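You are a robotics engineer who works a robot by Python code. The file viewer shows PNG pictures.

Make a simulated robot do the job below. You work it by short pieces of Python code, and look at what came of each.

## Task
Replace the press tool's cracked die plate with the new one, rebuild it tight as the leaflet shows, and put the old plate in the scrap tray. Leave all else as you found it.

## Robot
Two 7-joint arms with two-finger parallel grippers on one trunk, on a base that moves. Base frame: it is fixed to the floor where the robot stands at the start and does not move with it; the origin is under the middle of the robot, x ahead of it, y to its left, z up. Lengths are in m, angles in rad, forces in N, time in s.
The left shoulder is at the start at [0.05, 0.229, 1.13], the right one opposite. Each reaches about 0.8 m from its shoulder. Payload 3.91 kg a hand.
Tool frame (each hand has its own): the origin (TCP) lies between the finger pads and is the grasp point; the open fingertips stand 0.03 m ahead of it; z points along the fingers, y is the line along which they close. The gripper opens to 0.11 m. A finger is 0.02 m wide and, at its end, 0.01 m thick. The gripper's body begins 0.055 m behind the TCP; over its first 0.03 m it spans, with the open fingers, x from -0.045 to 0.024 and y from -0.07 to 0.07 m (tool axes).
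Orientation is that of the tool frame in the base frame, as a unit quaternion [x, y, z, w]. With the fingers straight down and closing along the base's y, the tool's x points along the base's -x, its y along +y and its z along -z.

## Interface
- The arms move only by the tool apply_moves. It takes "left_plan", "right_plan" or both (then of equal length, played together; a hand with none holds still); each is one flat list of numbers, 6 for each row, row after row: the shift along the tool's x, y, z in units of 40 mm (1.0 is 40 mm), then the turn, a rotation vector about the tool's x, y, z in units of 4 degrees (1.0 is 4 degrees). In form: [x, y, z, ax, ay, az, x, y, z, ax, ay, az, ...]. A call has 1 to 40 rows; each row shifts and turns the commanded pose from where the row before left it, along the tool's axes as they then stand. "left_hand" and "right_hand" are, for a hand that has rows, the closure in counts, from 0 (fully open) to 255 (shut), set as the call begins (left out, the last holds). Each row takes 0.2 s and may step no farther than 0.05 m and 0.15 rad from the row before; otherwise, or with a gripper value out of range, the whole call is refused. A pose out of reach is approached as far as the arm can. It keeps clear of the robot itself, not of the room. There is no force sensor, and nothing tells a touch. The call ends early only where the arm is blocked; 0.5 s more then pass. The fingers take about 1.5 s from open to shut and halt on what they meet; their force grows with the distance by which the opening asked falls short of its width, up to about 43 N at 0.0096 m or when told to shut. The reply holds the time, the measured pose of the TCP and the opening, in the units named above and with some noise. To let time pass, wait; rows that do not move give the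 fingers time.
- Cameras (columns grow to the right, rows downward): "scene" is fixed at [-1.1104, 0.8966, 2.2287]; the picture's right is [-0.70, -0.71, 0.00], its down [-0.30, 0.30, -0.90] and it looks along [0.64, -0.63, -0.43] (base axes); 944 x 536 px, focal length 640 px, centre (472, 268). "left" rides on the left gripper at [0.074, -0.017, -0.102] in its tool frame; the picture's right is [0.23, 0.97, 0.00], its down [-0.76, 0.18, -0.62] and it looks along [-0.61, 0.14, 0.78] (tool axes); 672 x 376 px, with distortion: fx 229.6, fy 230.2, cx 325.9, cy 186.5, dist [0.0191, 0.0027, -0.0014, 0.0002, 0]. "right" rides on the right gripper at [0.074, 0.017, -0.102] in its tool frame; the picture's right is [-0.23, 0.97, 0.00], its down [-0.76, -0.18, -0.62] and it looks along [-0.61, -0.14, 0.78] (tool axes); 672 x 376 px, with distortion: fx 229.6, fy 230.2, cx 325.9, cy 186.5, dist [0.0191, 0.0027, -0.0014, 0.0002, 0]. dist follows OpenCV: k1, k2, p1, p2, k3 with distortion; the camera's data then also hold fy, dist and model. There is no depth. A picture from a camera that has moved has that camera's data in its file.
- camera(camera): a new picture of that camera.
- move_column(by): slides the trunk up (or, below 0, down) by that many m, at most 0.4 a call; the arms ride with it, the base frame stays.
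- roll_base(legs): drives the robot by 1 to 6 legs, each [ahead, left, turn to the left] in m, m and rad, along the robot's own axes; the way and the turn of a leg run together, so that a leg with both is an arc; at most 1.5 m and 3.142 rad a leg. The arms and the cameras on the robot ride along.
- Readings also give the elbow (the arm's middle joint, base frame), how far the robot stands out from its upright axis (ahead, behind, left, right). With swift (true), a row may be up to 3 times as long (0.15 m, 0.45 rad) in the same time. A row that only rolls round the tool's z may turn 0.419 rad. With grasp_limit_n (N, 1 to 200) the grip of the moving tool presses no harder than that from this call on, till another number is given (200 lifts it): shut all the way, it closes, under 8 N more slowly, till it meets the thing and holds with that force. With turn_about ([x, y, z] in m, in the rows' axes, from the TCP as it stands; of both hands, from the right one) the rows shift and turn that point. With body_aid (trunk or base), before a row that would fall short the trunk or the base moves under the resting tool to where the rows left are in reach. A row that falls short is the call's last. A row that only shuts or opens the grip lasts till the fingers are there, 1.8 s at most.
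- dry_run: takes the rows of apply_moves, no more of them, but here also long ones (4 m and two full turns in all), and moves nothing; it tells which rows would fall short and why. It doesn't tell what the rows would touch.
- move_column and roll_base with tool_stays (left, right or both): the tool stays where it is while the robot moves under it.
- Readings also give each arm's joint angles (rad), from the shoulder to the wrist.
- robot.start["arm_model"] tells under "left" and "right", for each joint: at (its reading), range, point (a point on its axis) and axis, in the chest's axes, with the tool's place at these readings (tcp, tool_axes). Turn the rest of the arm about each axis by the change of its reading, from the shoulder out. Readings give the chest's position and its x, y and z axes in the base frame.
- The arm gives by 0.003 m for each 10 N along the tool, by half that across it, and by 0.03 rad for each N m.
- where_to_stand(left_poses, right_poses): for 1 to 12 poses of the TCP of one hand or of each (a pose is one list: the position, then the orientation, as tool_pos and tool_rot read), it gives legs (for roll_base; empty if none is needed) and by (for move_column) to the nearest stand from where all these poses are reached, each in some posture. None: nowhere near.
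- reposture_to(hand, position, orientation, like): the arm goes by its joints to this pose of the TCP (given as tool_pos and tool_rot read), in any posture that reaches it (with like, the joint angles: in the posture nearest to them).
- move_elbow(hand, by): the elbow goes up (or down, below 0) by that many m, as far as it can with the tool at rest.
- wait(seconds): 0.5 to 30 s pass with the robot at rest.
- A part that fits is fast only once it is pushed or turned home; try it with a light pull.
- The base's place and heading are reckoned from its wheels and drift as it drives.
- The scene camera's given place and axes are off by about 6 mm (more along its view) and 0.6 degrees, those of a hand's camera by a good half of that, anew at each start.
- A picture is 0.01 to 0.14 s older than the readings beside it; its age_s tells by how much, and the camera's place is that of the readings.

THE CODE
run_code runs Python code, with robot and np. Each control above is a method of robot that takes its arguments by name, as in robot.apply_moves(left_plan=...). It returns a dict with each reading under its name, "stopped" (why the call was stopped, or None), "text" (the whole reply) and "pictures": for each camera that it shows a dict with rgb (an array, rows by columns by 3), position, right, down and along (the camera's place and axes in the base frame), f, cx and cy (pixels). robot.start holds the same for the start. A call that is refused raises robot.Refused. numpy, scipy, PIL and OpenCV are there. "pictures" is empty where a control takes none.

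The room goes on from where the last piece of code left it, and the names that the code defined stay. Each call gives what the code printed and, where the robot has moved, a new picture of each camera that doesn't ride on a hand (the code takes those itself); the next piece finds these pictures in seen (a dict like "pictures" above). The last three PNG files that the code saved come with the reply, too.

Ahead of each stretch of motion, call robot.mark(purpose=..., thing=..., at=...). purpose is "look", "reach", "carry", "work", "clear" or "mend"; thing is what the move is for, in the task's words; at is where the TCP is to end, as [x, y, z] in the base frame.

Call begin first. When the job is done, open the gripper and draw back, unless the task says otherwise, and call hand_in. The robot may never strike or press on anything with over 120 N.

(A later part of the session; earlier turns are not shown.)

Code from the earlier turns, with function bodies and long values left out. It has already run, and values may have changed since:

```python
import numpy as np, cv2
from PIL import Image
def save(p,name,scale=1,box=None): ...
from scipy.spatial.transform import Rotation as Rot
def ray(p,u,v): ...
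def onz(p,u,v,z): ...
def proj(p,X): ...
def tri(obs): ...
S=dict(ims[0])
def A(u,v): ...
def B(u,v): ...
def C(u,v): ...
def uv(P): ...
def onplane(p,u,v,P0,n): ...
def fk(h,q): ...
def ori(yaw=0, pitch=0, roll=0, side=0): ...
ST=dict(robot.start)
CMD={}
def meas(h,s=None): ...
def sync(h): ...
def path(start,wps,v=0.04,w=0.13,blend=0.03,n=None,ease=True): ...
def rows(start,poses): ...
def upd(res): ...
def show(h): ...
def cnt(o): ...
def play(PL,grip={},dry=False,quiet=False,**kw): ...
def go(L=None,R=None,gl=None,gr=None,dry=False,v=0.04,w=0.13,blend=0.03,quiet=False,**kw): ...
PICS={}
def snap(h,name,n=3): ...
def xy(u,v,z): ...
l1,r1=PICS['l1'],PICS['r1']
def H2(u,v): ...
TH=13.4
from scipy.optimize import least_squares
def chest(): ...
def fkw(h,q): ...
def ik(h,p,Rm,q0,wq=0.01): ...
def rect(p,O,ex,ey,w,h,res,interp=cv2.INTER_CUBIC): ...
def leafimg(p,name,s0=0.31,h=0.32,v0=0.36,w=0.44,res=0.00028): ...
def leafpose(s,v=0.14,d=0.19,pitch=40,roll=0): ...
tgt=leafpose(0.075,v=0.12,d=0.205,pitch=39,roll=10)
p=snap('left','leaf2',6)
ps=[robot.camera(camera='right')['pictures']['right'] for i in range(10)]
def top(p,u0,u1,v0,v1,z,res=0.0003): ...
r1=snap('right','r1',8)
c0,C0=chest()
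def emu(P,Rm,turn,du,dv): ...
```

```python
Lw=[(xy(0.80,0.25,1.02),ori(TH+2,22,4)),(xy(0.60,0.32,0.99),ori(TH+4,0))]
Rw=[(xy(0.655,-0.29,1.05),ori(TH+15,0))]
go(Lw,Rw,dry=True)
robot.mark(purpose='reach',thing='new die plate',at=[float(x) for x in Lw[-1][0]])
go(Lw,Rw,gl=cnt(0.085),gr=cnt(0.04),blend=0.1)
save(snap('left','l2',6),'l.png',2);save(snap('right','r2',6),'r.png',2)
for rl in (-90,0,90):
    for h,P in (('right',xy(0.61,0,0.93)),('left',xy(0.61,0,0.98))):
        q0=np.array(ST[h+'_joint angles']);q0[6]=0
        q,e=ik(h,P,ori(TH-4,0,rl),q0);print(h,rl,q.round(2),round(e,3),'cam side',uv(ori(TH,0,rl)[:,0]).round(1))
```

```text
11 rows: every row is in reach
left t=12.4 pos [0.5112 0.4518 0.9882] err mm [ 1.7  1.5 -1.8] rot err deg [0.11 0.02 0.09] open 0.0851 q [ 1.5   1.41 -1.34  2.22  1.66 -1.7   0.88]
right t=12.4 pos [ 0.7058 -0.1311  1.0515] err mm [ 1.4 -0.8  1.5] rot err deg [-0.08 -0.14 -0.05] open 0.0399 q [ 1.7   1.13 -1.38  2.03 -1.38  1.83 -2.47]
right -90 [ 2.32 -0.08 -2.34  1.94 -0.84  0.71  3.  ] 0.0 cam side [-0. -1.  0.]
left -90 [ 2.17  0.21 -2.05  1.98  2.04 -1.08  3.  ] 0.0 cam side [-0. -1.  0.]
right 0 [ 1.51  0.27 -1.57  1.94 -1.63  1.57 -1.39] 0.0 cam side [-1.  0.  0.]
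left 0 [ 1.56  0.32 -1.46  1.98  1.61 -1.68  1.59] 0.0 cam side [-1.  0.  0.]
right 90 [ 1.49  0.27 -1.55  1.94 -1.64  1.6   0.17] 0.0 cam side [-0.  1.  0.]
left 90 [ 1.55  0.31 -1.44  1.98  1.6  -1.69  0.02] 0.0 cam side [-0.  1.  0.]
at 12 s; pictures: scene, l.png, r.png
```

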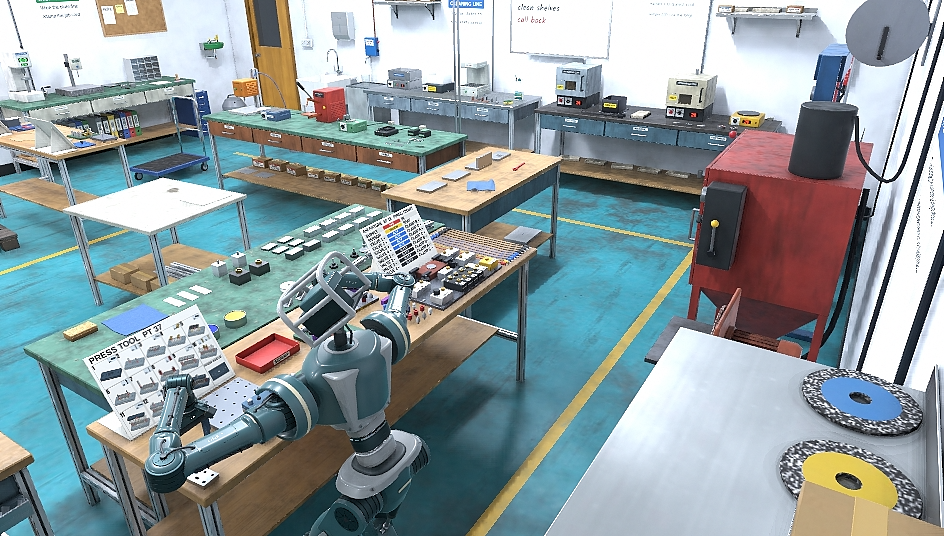

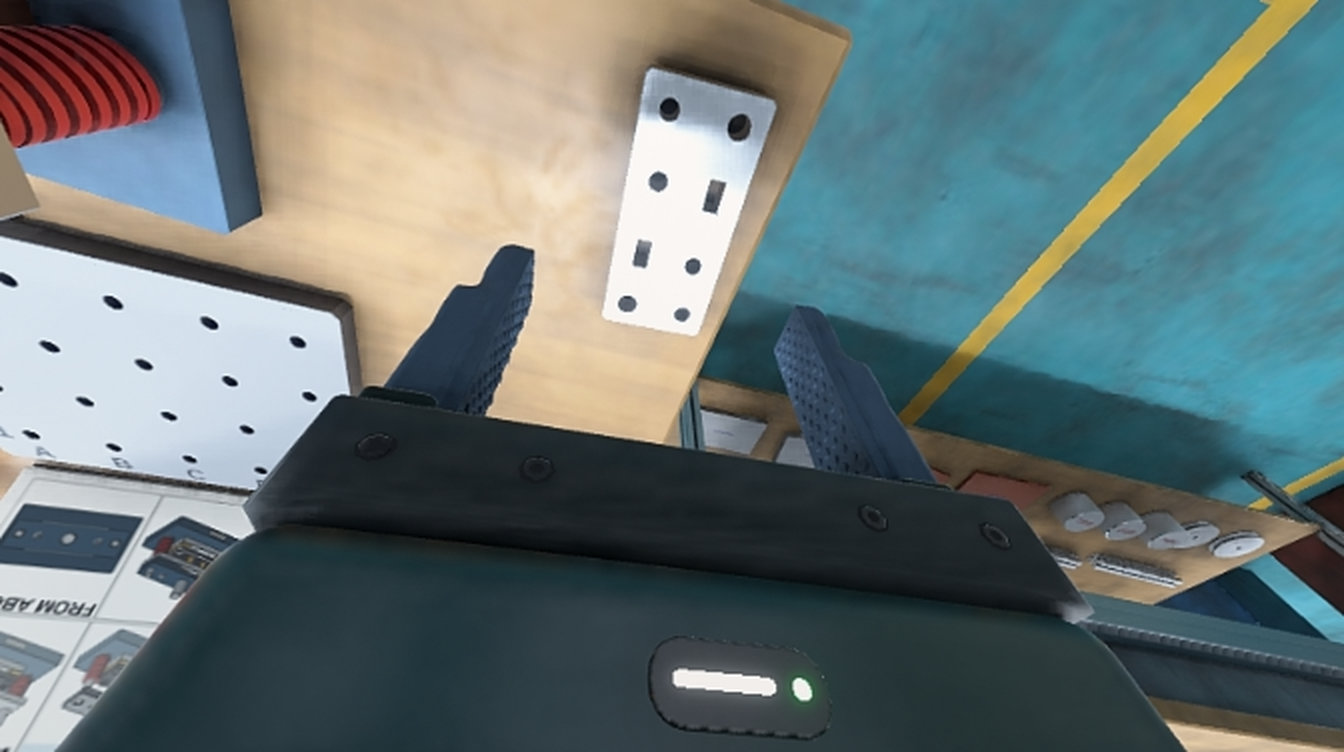

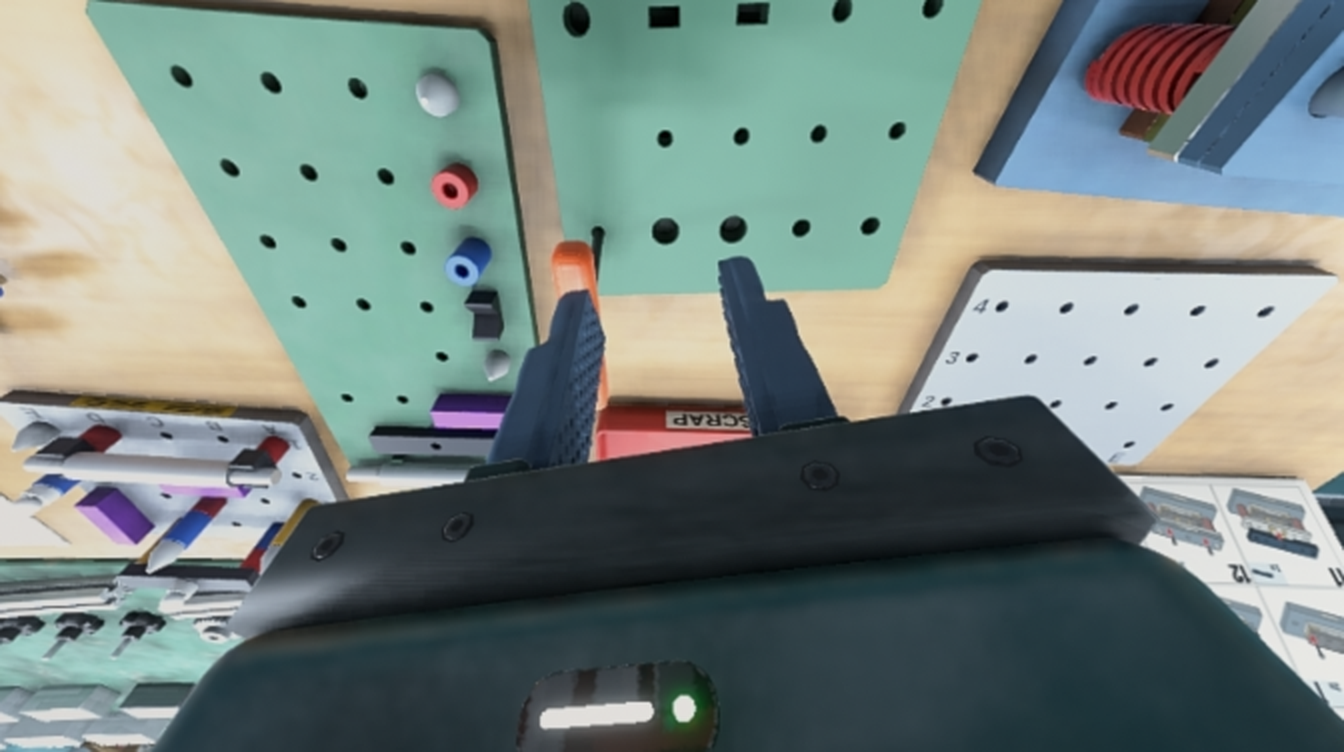

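```python
for i in range(3):
    res=upd(robot.wait(seconds=0.5))
    p=robot.camera(camera='left')['pictures']['left'];Rm=meas('left')[1]
    print(ST['time'],ST['left_tool_pos'],ST['left_tool_rot'],ST['right_tool_pos'],ST['chest position'],ST['robot x, y, heading'],'cam',p['position'],p['along'],Rm.T@(p['position']-meas('left')[0]))
p=PICS['l2'];print(p['position'],p['along'])
p2=snap('left','tmp',6)
print(cv2.phaseCorrelate(p['rgb'][:170,:400,1].astype(np.float32),p2['rgb'][:170,:400,1].astype(np.float32)))
for n in PICS:
    p=PICS[n];t,Rm=p['tool'];print(n,Rm.T@(p['position']-t),Rm.T@p['right'],Rm.T@p['along'])
```

```text
12.9 [0.5116, 0.4519, 0.9884] [-0.152, 0.988, 0.001, 0.0] [0.7056, -0.1308, 1.0516] [0.2613, 0.0523, 1.1378] [0.266, 0.054, 0.24] cam [0.4462 0.4122 1.0899] [ 0.5344  0.3199 -0.7823] [ 0.0743 -0.018  -0.1016]
13.4 [0.5117, 0.4519, 0.9884] [-0.152, 0.988, 0.001, 0.0] [0.7056, -0.1308, 1.0517] [0.2613, 0.0523, 1.1378] [0.266, 0.054, 0.24] cam [0.4463 0.4122 1.0899] [ 0.5346  0.3199 -0.7822] [ 0.0743 -0.018  -0.1016]
13.9 [0.5117, 0.4519, 0.9884] [-0.152, 0.988, 0.001, 0.0] [0.7056, -0.1307, 1.0517] [0.2613, 0.0523, 1.1378] [0.266, 0.054, 0.24] cam [0.4462 0.4122 1.0899] [ 0.5346  0.3199 -0.7822] [ 0.0744 -0.018  -0.1016]
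[0.4458 0.4122 1.0897] [ 0.5347  0.3195 -0.7823]
((0.19009121105116833, -0.4840932936853335), 0.9998946848975288)
l1 [ 0.0737 -0.017  -0.1022] [0.2279 0.9737 0.0013] [-0.6072  0.1412  0.7818]
r1 [ 0.0738  0.0175 -0.1036] [-0.2273  0.9738  0.0024] [-0.6056 -0.1432  0.7828]
leaf1 [ 0.0736 -0.0172 -0.103 ] [ 0.2269  0.9739 -0.0029] [-0.605   0.1434  0.7832]
leaf2 [ 0.0746 -0.0188 -0.104 ] [ 0.2277  0.9737 -0.0018] [-0.6055  0.1431  0.7828]
l2 [ 0.0742 -0.0179 -0.1016] [ 0.2265  0.974  -0.0019] [-0.6058  0.1425  0.7828]
r2 [ 0.0737  0.0176 -0.1021] [-0.2288  0.9734 -0.0015] [-0.605  -0.1408  0.7836]
tmp [ 0.0744 -0.018  -0.1016] [ 0.2266  0.974  -0.0022] [-0.6058  0.1429  0.7827]
at 14 s; pictures: scene
```

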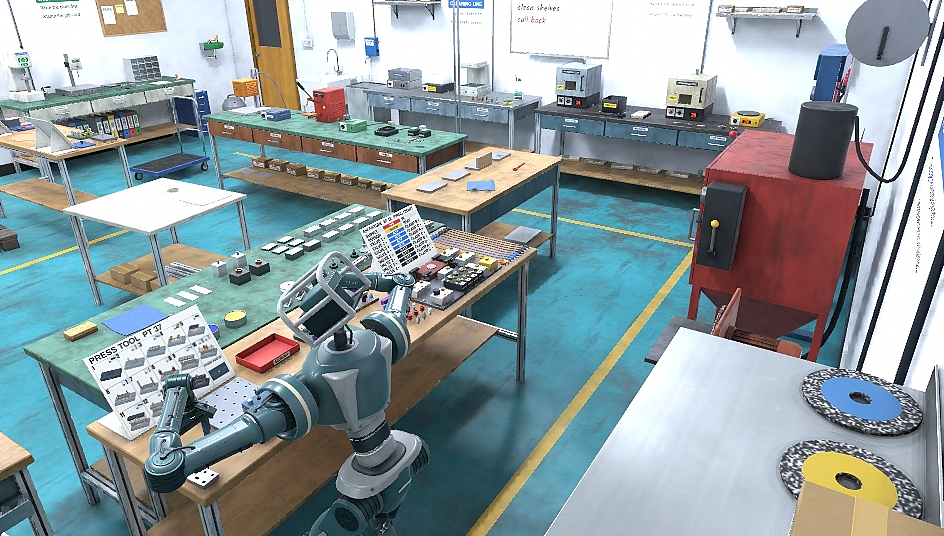

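```python
PICS['l2']=p2; del PICS['tmp']; snap('right','r2',6)
NOM={'left':(np.array([0.074,-0.0175,-0.102]),np.array([[0.2272,0.9738,0],[-0.7615,0.1777,-0.6233],[-0.6070,0.1416,0.7820]]).T),
     'right':(np.array([0.074,0.0175,-0.102]),np.array([[-0.2272,0.9738,0],[-0.7615,-0.1777,-0.6233],[-0.6070,-0.1416,0.7820]]).T)}
for h in NOM: NOM[h]=(NOM[h][0],Rot.from_matrix(NOM[h][1]).as_matrix())
CAL={'left':np.zeros(6),'right':np.zeros(6)}; DP={}
def rawtool(p):
    Rc=Rot.from_matrix(np.array([p['right'],p['down'],p['along']]).T).as_matrix();t,Rn=NOM[p['cam']]
    Rt=Rc@Rn.T;return p['position']-Rt@t,Rt
def cam(name,cal=None,dp=None,src='cam'):
    p=PICS[name];h=p['cam'];cal=CAL[h] if cal is None else cal;dp=DP.get(name,np.zeros(6)) if dp is None else dp
    tp,Rt=rawtool(p) if src=='cam' else p['tool']
    tp=tp+dp[:3];Rt=Rot.from_rotvec(dp[3:]).as_matrix()@Rt
    Rc=Rt@Rot.from_rotvec(cal[3:]).as_matrix()@NOM[h][1]
    q=dict(p);q.update(position=tp+Rt@(NOM[h][0]+cal[:3]),right=Rc[:,0],down=Rc[:,1],along=Rc[:,2],T=(tp,Rt));return q
def blob(p,X,rad,dark=True,rmax=None):
    # centroid of a dark round/rect hole near X on the level plane through X; returns pixel, equivalent diameter
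    res=0.0002;X=np.array(X,float);W=rad*2.6
    for it in range(3):
        O=X-np.array([W,W,0]);im=rect(p,O,np.array([1.,0,0]),np.array([0,1.,0]),2*W,2*W,res,cv2.INTER_LINEAR).astype(float)[...,1]
        n=im.shape[0];yy,xx=np.mgrid[:n,:n];rr=np.hypot(xx*res-W,yy*res-W)
        if it==0:
            g=cv2.GaussianBlur(im,(0,0),rad/res*0.5);g[rr>W*0.8]=999;j,i=np.unravel_index(g.argmin(),g.shape);X=O+[i*res,j*res,0];continue
        ring=im[(rr>rad*1.7)&(rr<rad*2.2)];bg=np.median(ring);fg=np.percentile(im[rr<rad*0.7],60)
        if bg-fg<25 or np.percentile(ring,3)<bg-0.35*(bg-fg): return None
        w=np.clip((bg-0.25*(bg-fg)-im)/(0.4*(bg-fg)),0,1)*(rr<rad*1.65)
        X=O+np.array([(w*xx).sum(),(w*yy).sum(),0])/w.sum()*res
    d=2*np.sqrt(w.sum()/np.pi)*res
    if not 0.7*2*rad<d<1.35*2*rad: return None
    U=proj(p,X)[0]
    if not(4<U[0]<668 and 5<U[1]<300): return None
    return U,d
PT={};RAD={}
for i,c in enumerate('ABCDE'):
    for j in range(4): PT[c+str(4-j)]=xy(0.7455+j*0.0456,-0.039+i*0.0456,0.860);RAD[c+str(4-j)]=0.004
for n,(a,b,rd) in dict(k00=(778,342,.005),k01=(908,335,.005),k02=(1039,328,.008),k03=(1170,321,.008),k10=(787,503,.004),k11=(917,496,.004),k12=(1047,490,.004),k13=(1178,483,.004),k20=(795,665,.0042),k21=(926,658,.0042),k24=(1317,637,.006)).items():
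    PT[n]=xy(0.8-b*.00033,0.1-a*.00033,0.866);RAD[n]=rd
for n,(a,b,rd) in dict(nS1=(189,427,.0043),nD1=(287,420,.005),nP1=(202,520,.0043),nP0=(298,629,.0043),nD0=(213,728,.005),nS0=(311,720,.0043)).items():
    PT[n]=xy(0.8-b*.00033,0.42-a*.00033,0.858);RAD[n]=rd
OBS={}
def collect(name,keys=None):
    p=cam(name);o={}
    for k in (keys or RAD):
        if (PT[k]-p['position'])@p['along']<0.03: continue
        U=proj(p,PT[k])[0]
        if not(4<U[0]<668 and 5<U[1]<260): continue
        b=blob(p,PT[k],RAD[k])
        if b is not None: o[k]=b[0]
    OBS.setdefault(name,{}).update(o);return o
def draw(name,fn,extra=None,sc=2):
    im=cv2.resize(PICS[name]['rgb'],None,fx=sc,fy=sc,interpolation=cv2.INTER_CUBIC).copy()
    for k,U in OBS.get(name,{}).items():
        c=tuple(int(round((x+.5)*sc-.5)) for x in U);cv2.drawMarker(im,c,(255,0,0),cv2.MARKER_CROSS,8,1);cv2.putText(im,k,(c[0]+8,c[1]),0,0.4,(255,0,0),1)
    Image.fromarray(im).save(fn)
for n in ('l1','r1','l2','r2'): print(n,list(collect(n)))
def BA(src='cam',sp=0.0005,sr=0.001,verbose=True,planes={},extra=None):
    names=[n for n in OBS if OBS[n]];ks=sorted({k for n in names for k in OBS[n]});ki={k:i for i,k in enumerate(ks)};nP=len(names)
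    x0=np.r_[CAL['left'],CAL['right'],np.concatenate([DP.get(n,np.zeros(6)) for n in names]),np.array([PT[k] for k in ks]).ravel()]
    P0=np.array([PT[k] for k in ks])
    def f(x,det=False):
        cal={'left':x[:6],'right':x[6:12]};dp=x[12:12+6*nP].reshape(-1,6);X=x[12+6*nP:].reshape(-1,3);r=[];D={}
        for i,n in enumerate(names):
            p=cam(n,cal[PICS[n]['cam']],dp[i],src);e=proj(p,X[[ki[k] for k in OBS[n]]])-np.array(list(OBS[n].values()));r.append(e.ravel()/0.2);D[n]=e
        if det: return D
        r.append((dp/np.r_[[sp]*3,[sr]*3]).ravel());r.append(x[:12]/np.tile(np.r_[[.003]*3,[.006]*3],2));r.append((X-P0).ravel()/0.05)
        for g in planes:
            z=X[[ki[k] for k in g if k in ki],2]
            if len(z)>1: r.append((z-z.mean())/0.00005)
        if extra: r.append(extra(cal,X,ki))
        return np.concatenate(r)
    s=least_squares(f,x0,loss='soft_l1',f_scale=2,x_scale=0.001);x=s.x
    CAL['left']=x[:6];CAL['right']=x[6:12]
    for i,n in enumerate(names): DP[n]=x[12+6*i:18+6*i]
    for k in ks: PT[k]=x[12+6*nP:].reshape(-1,3)[ki[k]]
    if verbose:
        print('cost',s.cost)
        sd=np.sqrt(np.diag(np.linalg.inv(s.jac.T@s.jac)))
        for i,h in enumerate(CAL): print(h,(CAL[h][:3]*1000).round(2),np.degrees(CAL[h][3:]).round(2),'sd',(sd[6*i:6*i+3]*1000).round(2),np.degrees(sd[6*i+3:6*i+6]).round(2))
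        for n,e in f(x,True).items(): print(n,len(e),'rms px %.2f'%np.sqrt((e**2).mean()),(DP[n][:3]*1000).round(2),np.degrees(DP[n][3:]).round(2),[k for k,ee in zip(OBS[n],e) if np.abs(ee).max()>0.7])
PLANES=[[k for k in PT if k[0] in 'ABCDE'],[k for k in PT if k[0]=='k'],[k for k in PT if k[0]=='n']]
BA('tool',planes=PLANES);BA('cam',planes=PLANES)
for k in ('A4','E4','A1','k00','k10','k13','k24','nS1','nD1','nD0','nS0'): print(k,uv(PT[k]))
draw('l2','l.png');draw('r2','r.png')
```

```text
l1 ['A4', 'A3', 'A2', 'A1', 'B4', 'B3', 'B2', 'C4', 'C3', 'D4', 'E2', 'E1', 'nS1', 'nD1', 'nP1', 'nP0', 'nD0', 'nS0']
r1 ['A2', 'A1', 'C4', 'D4', 'D3', 'E4', 'E3', 'E2', 'k00', 'k01', 'k02', 'k03', 'k10', 'k11', 'k12', 'k13', 'k20', 'k21', 'k24']
l2 ['A1', 'B3', 'B2', 'B1', 'C4', 'C3', 'C2', 'C1', 'D4', 'D3', 'D2', 'E4', 'E3', 'nS1', 'nD1', 'nP1', 'nP0', 'nD0', 'nS0']
r2 ['A4', 'A3', 'B4', 'B3', 'C4', 'C3', 'D4', 'D3', 'D2', 'E4', 'E3', 'E2', 'E1', 'k00', 'k01', 'k02', 'k03', 'k10', 'k11', 'k12', 'k13']
cost 5.898737767905743
left [ 0.56 -1.34 -2.05] [0.03 0.07 0.35] sd [2.1  2.21 2.33] [0.13 0.15 0.21]
right [-0.61 -0.64  1.48] [ 0.08 -0.   -0.25] sd [2.04 2.16 2.37] [0.13 0.14 0.21]
l1 18 rms px 0.05 [-0.12 -0.17 -0.09] [-0.02 -0.02  0.02] []
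r1 19 rms px 0.04 [-0.2   0.04  0.1 ] [0. 0. 0.] []
l2 19 rms px 0.04 [0.11 0.14 0.13] [ 0.02  0.03 -0.03] []
r2 21 rms px 0.03 [ 0.22 -0.   -0.15] [-0.   -0.01  0.  ] []
cost 8.446640222902019
left [ 2.21 -0.9  -3.12] [0.21 0.18 0.39] sd [2.22 2.23 2.46] [0.13 0.16 0.22]
right [ 0.56 -1.78  0.95] [-0.02  0.09 -0.33] sd [2.1  2.26 2.38] [0.13 0.15 0.21]
l1 18 rms px 0.05 [-0.46 -0.3  -0.49] [ 0.    0.03 -0.01] []
r1 19 rms px 0.05 [-0.21  0.16  0.  ] [0.02 0.   0.03] []
l2 19 rms px 0.03 [0.42 0.29 0.54] [-0.01 -0.03 -0.  ] []
r2 21 rms px 0.03 [ 0.26 -0.16 -0.04] [-0.02 -0.01 -0.02] []
A4 [ 0.7398 -0.0413  0.8637]
E4 [0.7394 0.1395 0.8637]
A1 [ 0.8749 -0.041   0.8637]
k00 [ 0.6818 -0.1574  0.872 ]
k10 [ 0.6298 -0.1604  0.872 ]
k13 [ 0.6373 -0.2865  0.872 ]
k24 [ 0.5879 -0.3318  0.872 ]
nS1 [0.6538 0.3527 0.8649]
nD1 [0.6561 0.3208 0.8649]
nD0 [0.5562 0.3458 0.8649]
nS0 [0.5584 0.3141 0.8649]
at 14 s; pictures: l.png, r.png
```

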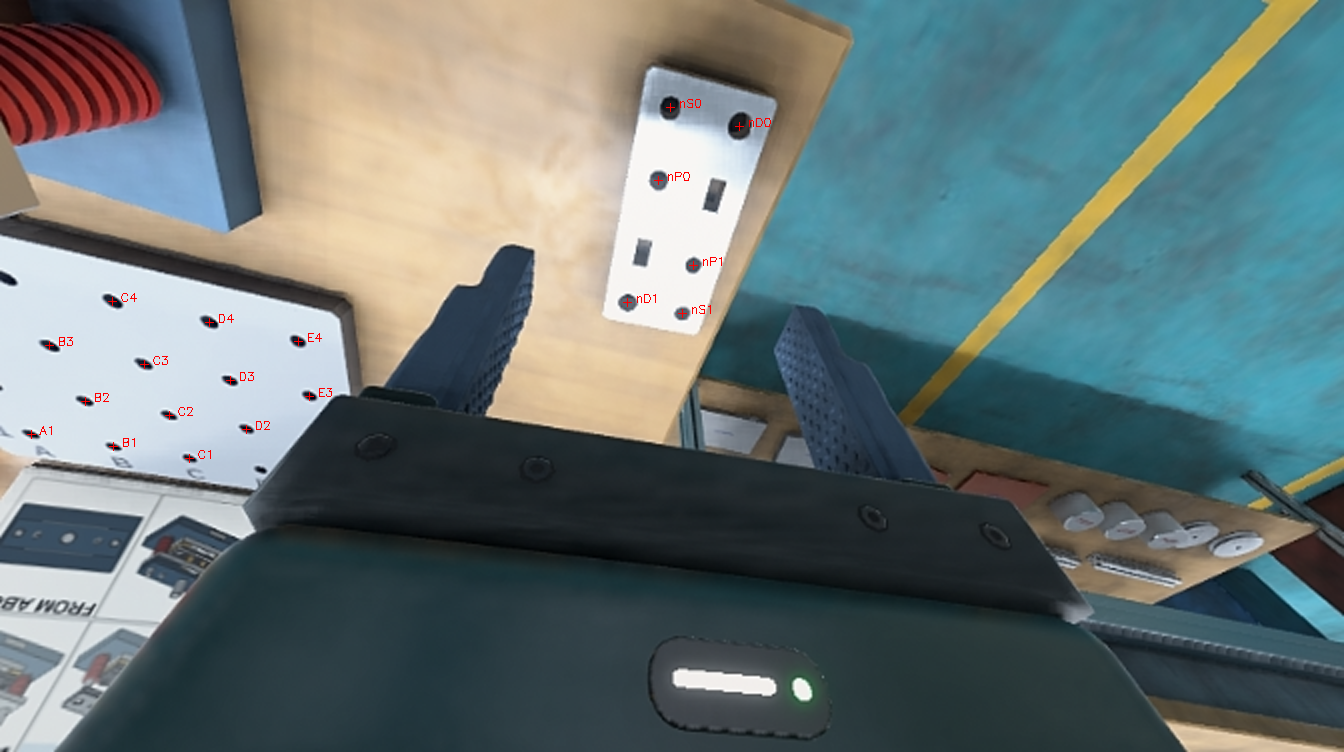

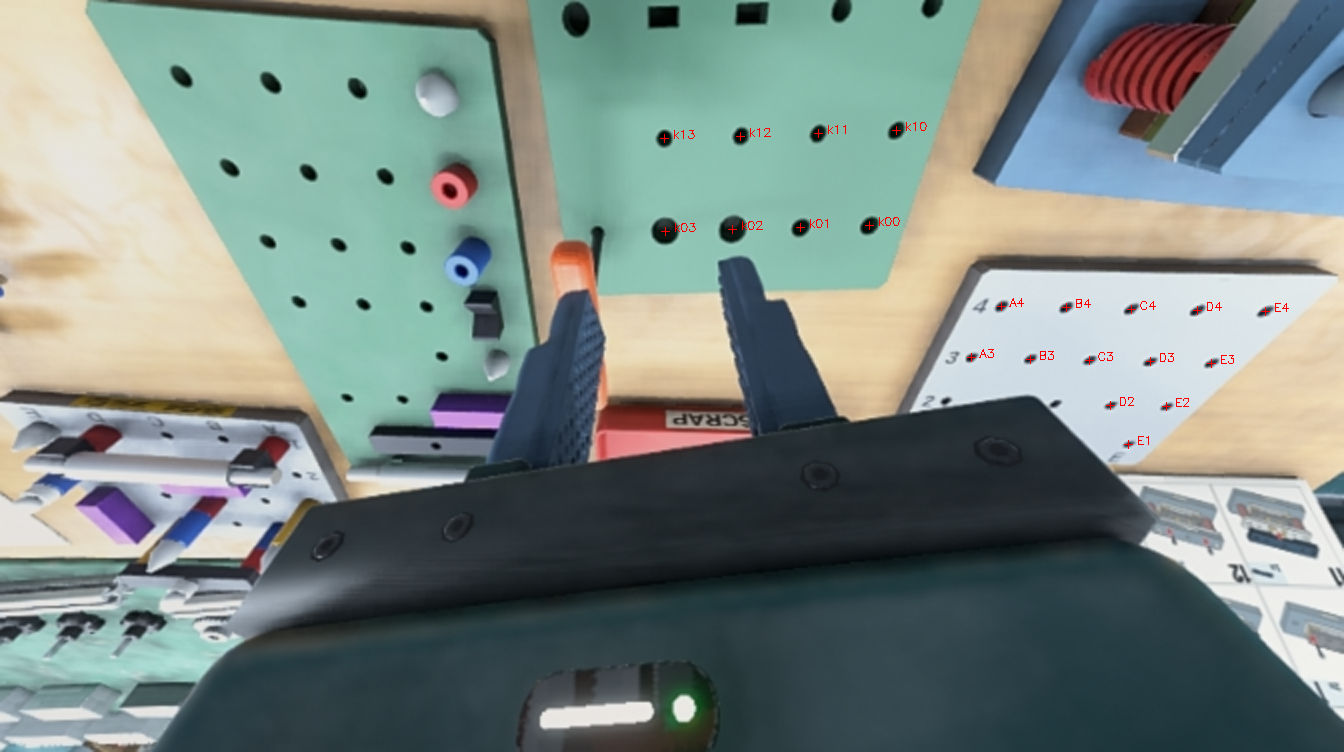

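```python
_cam=cam
def cam(name,cal=None,dp=None,src='tool'): return _cam(name,cal,dp,src)
BA('tool',planes=PLANES,verbose=False)
def T2(*a):
    X,e=tri([(cam(n),*H2(u,v)) for n,u,v in a]);return uv(X),np.round(np.array(e)*1000,1)
print('base top back-left',T2(('l1',472,153),('l2',229,232)))
print('base bot back-left',T2(('l1',484,141),('l2',262,214)))
print('base top back-right',T2(('r1',784,195),('r2',995,184)))
print('base bot back-right',T2(('r1',777,182),('r2',974,171)))
print('top plate back-right',T2(('r1',849,209),('r2',1222,172)))
print('top plate back-left',T2(('l1',397,148),('r1',1325,134)))
print('screw L',T2(('l1',251,41),('r1',1263,86)))
print('shank top',T2(('l1',2,10),('r1',1174,134)))
print('grey corner bottom',T2(('l1',533,207),('l2',350,297)))
def crop(name,box,sc,fn,wire=None,grid=True):
    x0,y0,x1,y1=box;im=PICS[name]['rgb']
    M=np.array([[sc,0,-x0*sc],[0,sc,-y0*sc]],float)
    o=cv2.warpAffine(im,M,(int((x1-x0)*sc),int((y1-y0)*sc)),flags=cv2.INTER_CUBIC)
    if grid:
        for x in range(int(np.ceil(x0/10))*10,x1,10):
            cv2.line(o,(int((x-x0)*sc),0),(int((x-x0)*sc),8),(255,255,0),1)
            if x%20==0: cv2.putText(o,str(x),(int((x-x0)*sc)-10,20),0,0.4,(255,255,0),1)
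        for y in range(int(np.ceil(y0/10))*10,y1,10):
            cv2.line(o,(0,int((y-y0)*sc)),(8,int((y-y0)*sc)),(255,255,0),1)
            if y%20==0: cv2.putText(o,str(y),(10,int((y-y0)*sc)+4),0,0.4,(255,255,0),1)
    if wire:
        p=cam(name)
        for W in wire:
            col=(0,255,0)
            if isinstance(W,tuple): W,col=W
            W=np.array(W)
            if ((W-p['position'])@p['along']).min()<0.02: continue
            U=(proj(p,W)-[x0,y0])*sc;cv2.polylines(o,[np.round(U*16).astype(np.int32)],False,col,1,cv2.LINE_AA,4)
    if fn: Image.fromarray(o).save(fn)
    return o
crop('r1',(370,0,672,120),6,'a.png');crop('r2',(470,0,672,120),7,'b.png');crop('l1',(0,0,260,90),7,'c.png')
```

```text
base top back-left (array([0.6736, 0.1251, 0.8711]), array([0.2, 0.2]))
base bot back-left (array([0.6718, 0.1271, 0.8497]), array([0., 0.]))
base top back-right (array([ 0.6572, -0.093 ,  0.8724]), array([0.4, 0.4]))
base bot back-right (array([ 0.6565, -0.0932,  0.8498]), array([0., 0.]))
top plate back-right (array([ 0.6262, -0.0821,  0.9685]), array([0.1, 0.1]))
top plate back-left (array([0.6413, 0.1204, 0.9682]), array([0.7, 0.7]))
screw L (array([0.61  , 0.0745, 0.9749]), array([0.1, 0.1]))
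shank top (array([0.6094, 0.0223, 1.0046]), array([2.9, 2.9]))
grey corner bottom (array([0.7146, 0.1619, 0.8443]), array([0.4, 0.4]))
at 14 s; pictures: a.png, b.png, c.png
```

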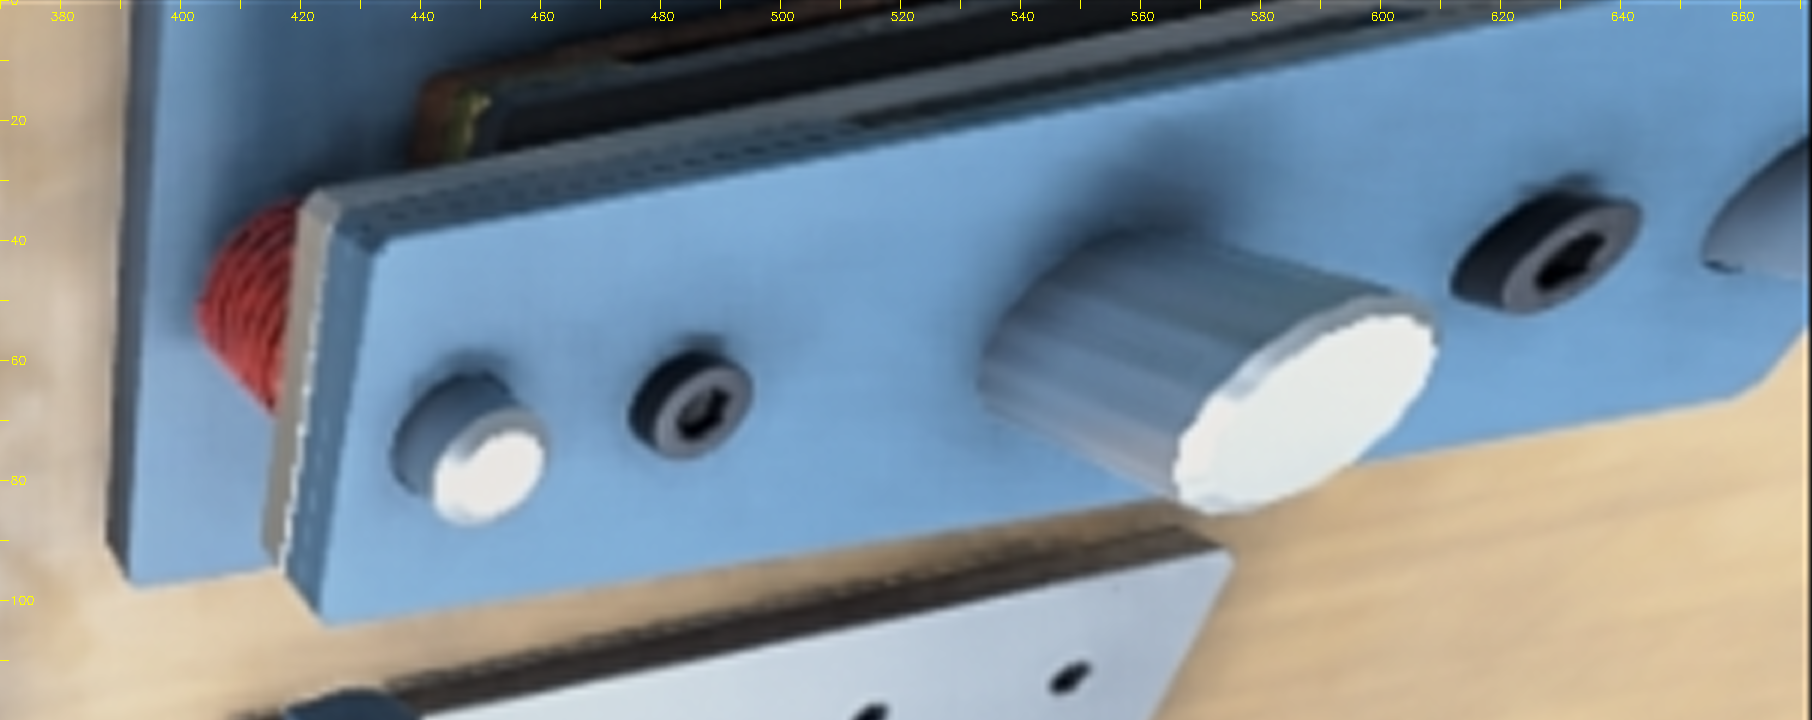

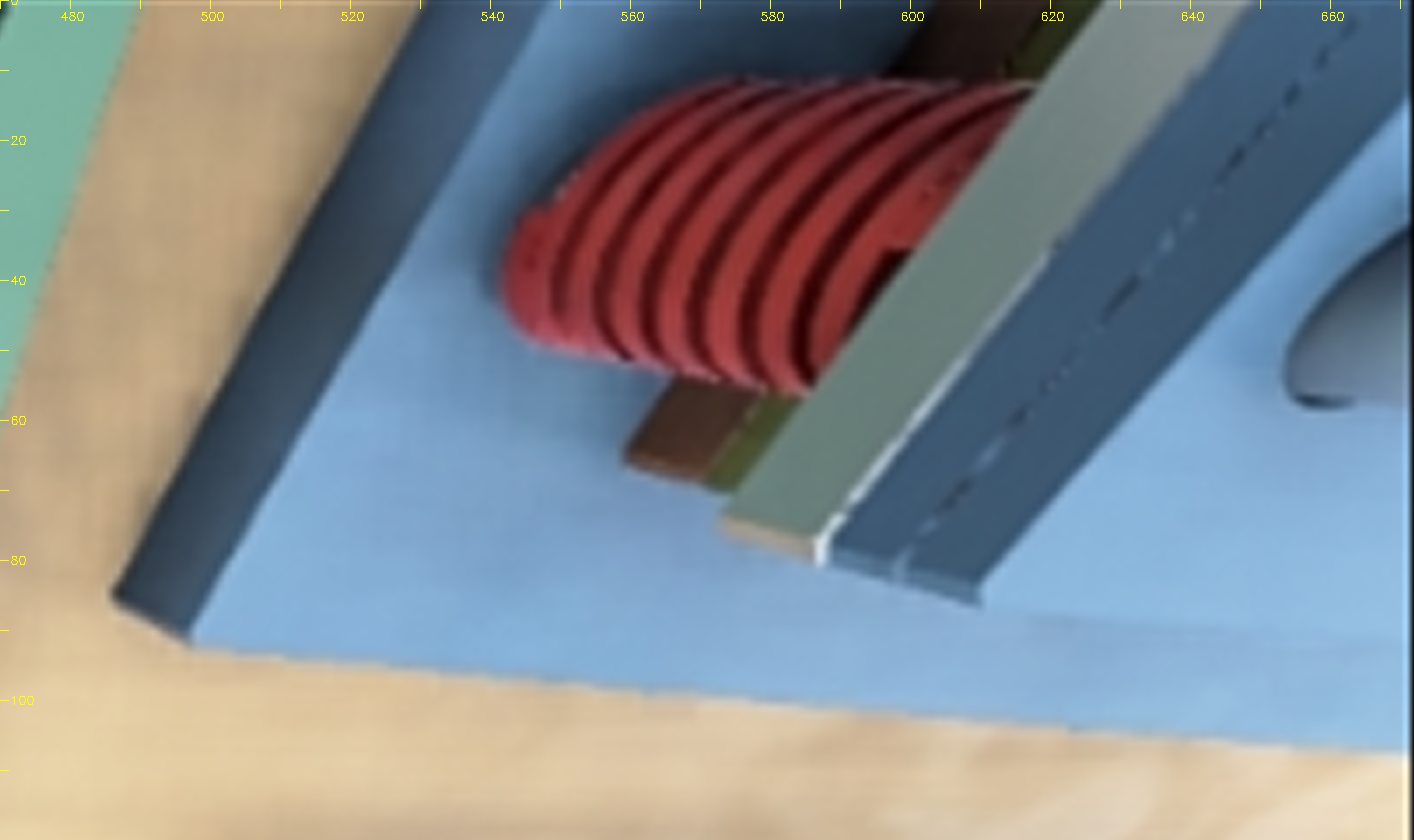

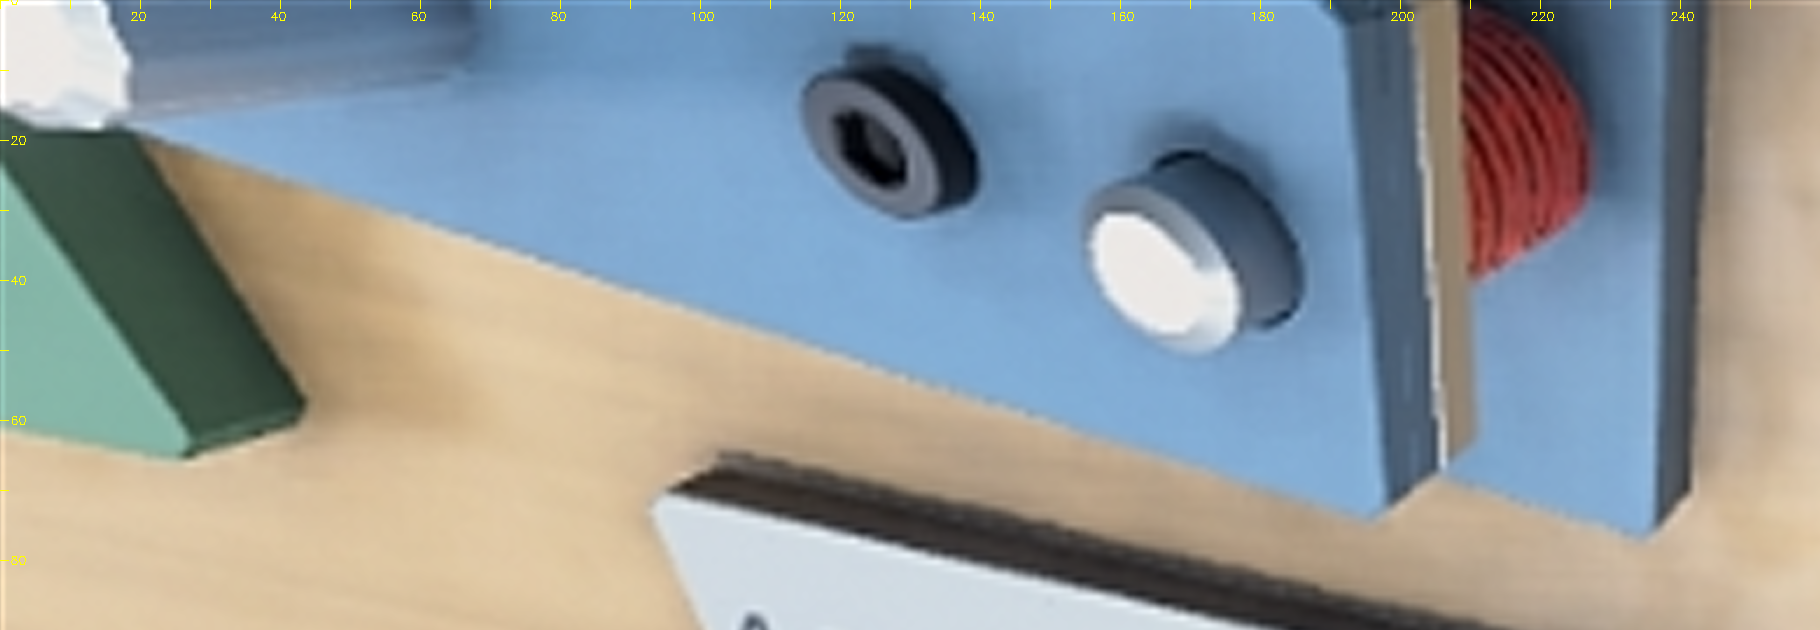

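```python
sR=uv(onz(cam('r1'),486.8,68.3,0.975));sL=T2(('l1',124.7*2+.5,20.4*2+.5),('r1',631.8*2+.5,42.6*2+.5));print(sR,sL)
pL=onz(cam('l1'),164.5,39.5,0.982);pR=onz(cam('r1'),451.3,79.5,0.982);print('pillars',uv(pL),uv(pR))
PC=(xy(*sR)+xy(*sL[0]))/2;PC[2]=0;d=xy(*sL[0])-xy(*sR);PY=np.degrees(np.arctan2(-d[0],d[1]));print(uv(PC),PY,np.linalg.norm(d))
def pf(a,b,z):
    c,s=np.cos(np.radians(PY)),np.sin(np.radians(PY));return np.array([PC[0]+a*c-b*s,PC[1]+a*s+b*c,z])
def ipf(P):
    c,s=np.cos(np.radians(PY)),np.sin(np.radians(PY));d=np.array(P)-PC;return np.array([d[0]*c+d[1]*s,-d[0]*s+d[1]*c,P[2]])
def onb(n,u,v,b): return ipf(onplane(cam(n),u,v,pf(0,b,0),pf(0,1,0)-pf(0,0,0)))
def ona(n,u,v,a): return ipf(onplane(cam(n),u,v,pf(a,0,0),pf(1,0,0)-pf(0,0,0)))
for z in (0.98,0.983,0.986): print(z,ipf(onz(cam('l1'),164.5,39.5,z)),ipf(onz(cam('r1'),451.3,79.5,z)))
print('pillar base',ipf(onz(cam('l1'),174.5,34.5,0.968)),ipf(onz(cam('r1'),445.5,72.5,0.968)))
print('topplate',[ipf(onz(cam('r1'),*U,0.968)) for U in ((434,40),(424,104))])
print('base',[ipf(onz(cam(n),*U,0.872)) for n,U in (('r2',(497,92)),('l1',(236,77)))])
print('top plate bottom, holder top, bottom',[onb('r2',*U,-0.102) for U in ((610,83),(589,78),(586,77),(573,74))])
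print('die',ipf(onz(cam('r2'),559,65.5,0.872)),[onb('r2',*U,-0.061) for U in ((559,65.5),(569.5,69))])
print('front',[ona('r1',*U,-0.028) for U in ((444,13.5),(449,15.5),(452,16.5),(454,20))])
print('spring edge',ipf(onz(cam('r2'),541.5,40,0.874)),ipf(onz(cam('l1'),227,24,0.874)))
KEY=PT['k03']+(PT['k03']-PT['k02']);print('key',uv(KEY))
crop('r2',(260,100,330,220),8,'a.png');crop('r1',(200,130,280,240),8,'b.png')
sc=snap('scene','s2',6);save(sc,'c.png',12,(320,300,400,360))
```

```text
[ 0.6021 -0.0335  0.975 ] (array([0.61  , 0.0744, 0.9753]), array([0.1, 0.1]))
pillars [0.614  0.1048 0.982 ] [ 0.6015 -0.0655  0.982 ]
[0.606  0.0205 0.    ] 9.22593528088148 0.10812798719831872
0.98 [0.0025 0.0836 0.98  ] [ 0.0025 -0.0851  0.98  ]
0.983 [0.0014 0.0852 0.983 ] [ 0.0013 -0.0865  0.983 ]
0.986 [0.0003 0.0868 0.986 ] [ 0.    -0.088  0.986]
pillar base [0.0004 0.0859 0.968 ] [ 0.0003 -0.0859  0.968 ]
topplate [array([-0.0276, -0.1011,  0.968 ]), array([ 0.0276, -0.1008,  0.968 ])]
base [array([ 0.06 , -0.109,  0.872]), array([0.0601, 0.1097, 0.872 ])]
top plate bottom, holder top, bottom [array([ 0.0259, -0.102 ,  0.9675]), array([ 0.0262, -0.102 ,  0.951 ]), array([ 0.0261, -0.102 ,  0.9482]), array([ 0.0265, -0.102 ,  0.9363])]
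die [ 0.0285 -0.0598  0.872 ] [array([ 0.0284, -0.061 ,  0.8733]), array([ 0.029 , -0.061 ,  0.8873])]
front [array([-0.028 , -0.0601,  0.8791]), array([-0.028 , -0.0602,  0.893 ]), array([-0.028, -0.06 ,  0.9  ]), array([-0.028 , -0.0644,  0.9159])]
spring edge [ 0.0085 -0.0957  0.874 ] [0.0029 0.0989 0.874 ]
key [ 0.6932 -0.3244  0.8717]
at 14 s; pictures: a.png, b.png, c.png
```

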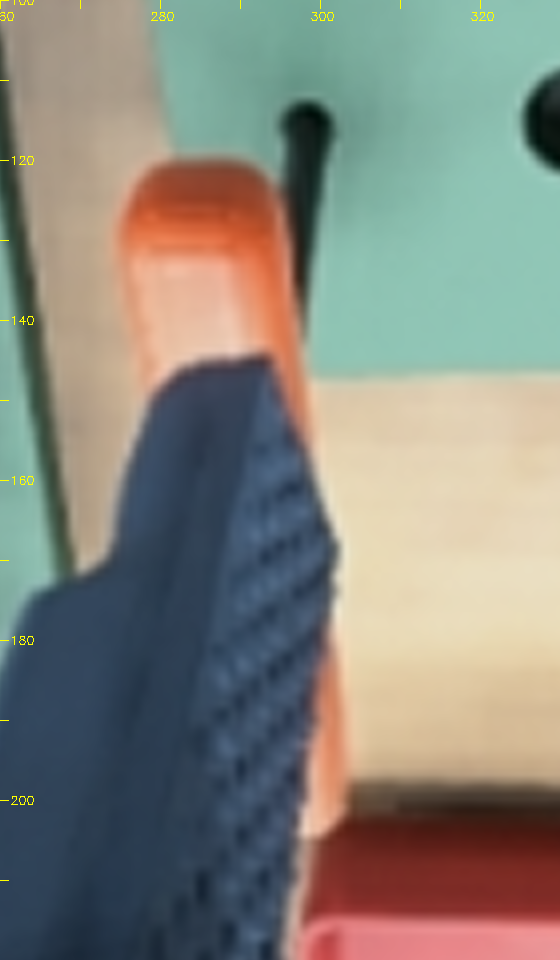

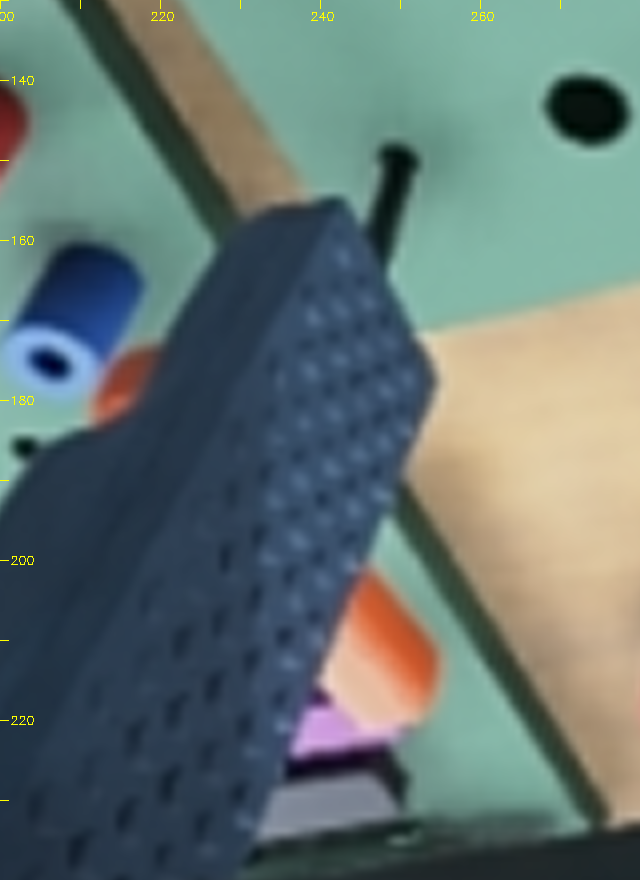

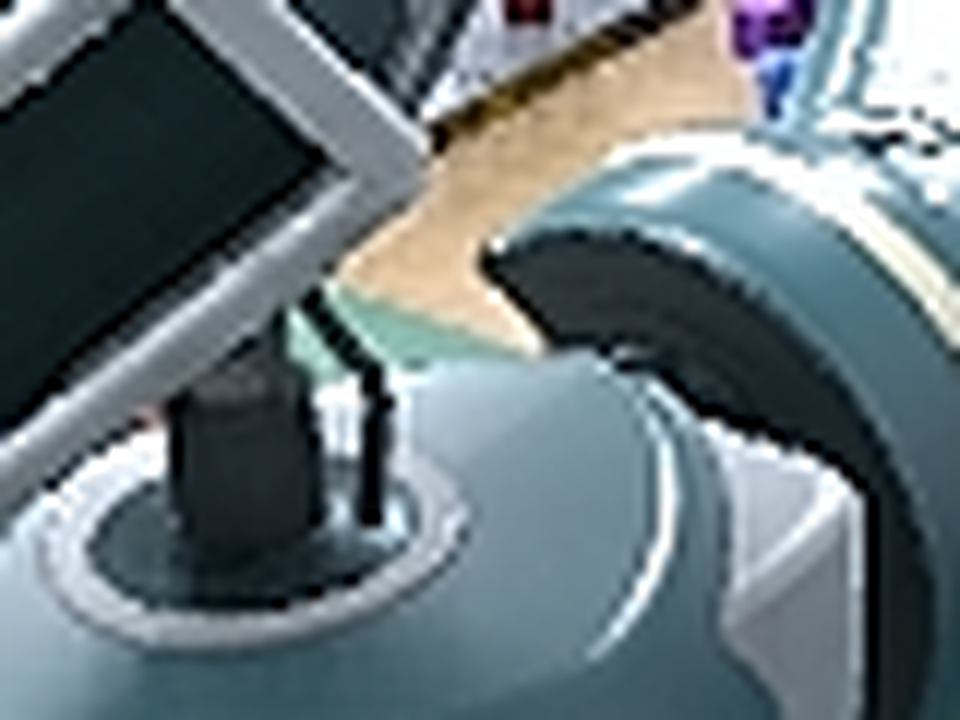

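```python
print('far end top',uv(tri([(cam('r2'),297,204),(cam('r1'),249,220.5)])[0]))
for z in (0.95,0.96,0.97,0.98,0.99):
    a=onz(cam('r2'),284.5,128,z);b=onz(cam('r2'),296,203.5,z);c=onz(cam('r1'),249,220.5,z);print(z,uv(a),uv(b),uv((a+b)/2),uv(c))
print('hole',uv(onz(cam('r2'),298.3,116,0.8717)))
print('width',np.linalg.norm(onz(cam('r2'),275.3,135,0.965)-onz(cam('r2'),296.3,133,0.965)))
# finger tip corners for camera-to-finger check
for n,U in (('r2',(293.7,144.3)),('r2',(302,168.5)),('r1',(242.7,154.7)),('r1',(254.6,177.5))):
    p=cam(n);tp,Rt=p['T'];print(n,Rt.T@(onplane(p,*U,tp+Rt[:,2]*0.03,Rt[:,2])-tp))
crop('r2',(260,110,420,230),8,'a.png');crop('l2',(200,105,460,240),6,'b.png')
```

```text
far end top [ 0.7324 -0.3163  0.99  ]
0.95 [ 0.6738 -0.3293  0.95  ] [ 0.7695 -0.3233  0.95  ] [ 0.7216 -0.3263  0.95  ] [ 0.7766 -0.3469  0.95  ]
0.96 [ 0.6692 -0.3275  0.96  ] [ 0.7602 -0.3217  0.96  ] [ 0.7147 -0.3246  0.96  ] [ 0.7654 -0.3392  0.96  ]
0.97 [ 0.6646 -0.3257  0.97  ] [ 0.7508 -0.3202  0.97  ] [ 0.7077 -0.323   0.97  ] [ 0.7543 -0.3316  0.97  ]
0.98 [ 0.66   -0.3239  0.98  ] [ 0.7415 -0.3187  0.98  ] [ 0.7008 -0.3213  0.98  ] [ 0.7431 -0.3239  0.98  ]
0.99 [ 0.6554 -0.3221  0.99  ] [ 0.7322 -0.3172  0.99  ] [ 0.6938 -0.3196  0.99  ] [ 0.7319 -0.3162  0.99  ]
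hole [ 0.6931 -0.3248  0.8717]
width 0.01884144959494959
r2 [ 0.0097 -0.0188  0.03  ]
r2 [-0.0092 -0.019   0.03  ]
r1 [ 0.0098 -0.0537  0.03  ]
r1 [-0.0091 -0.0538  0.03  ]
at 14 s; pictures: a.png, b.png
```

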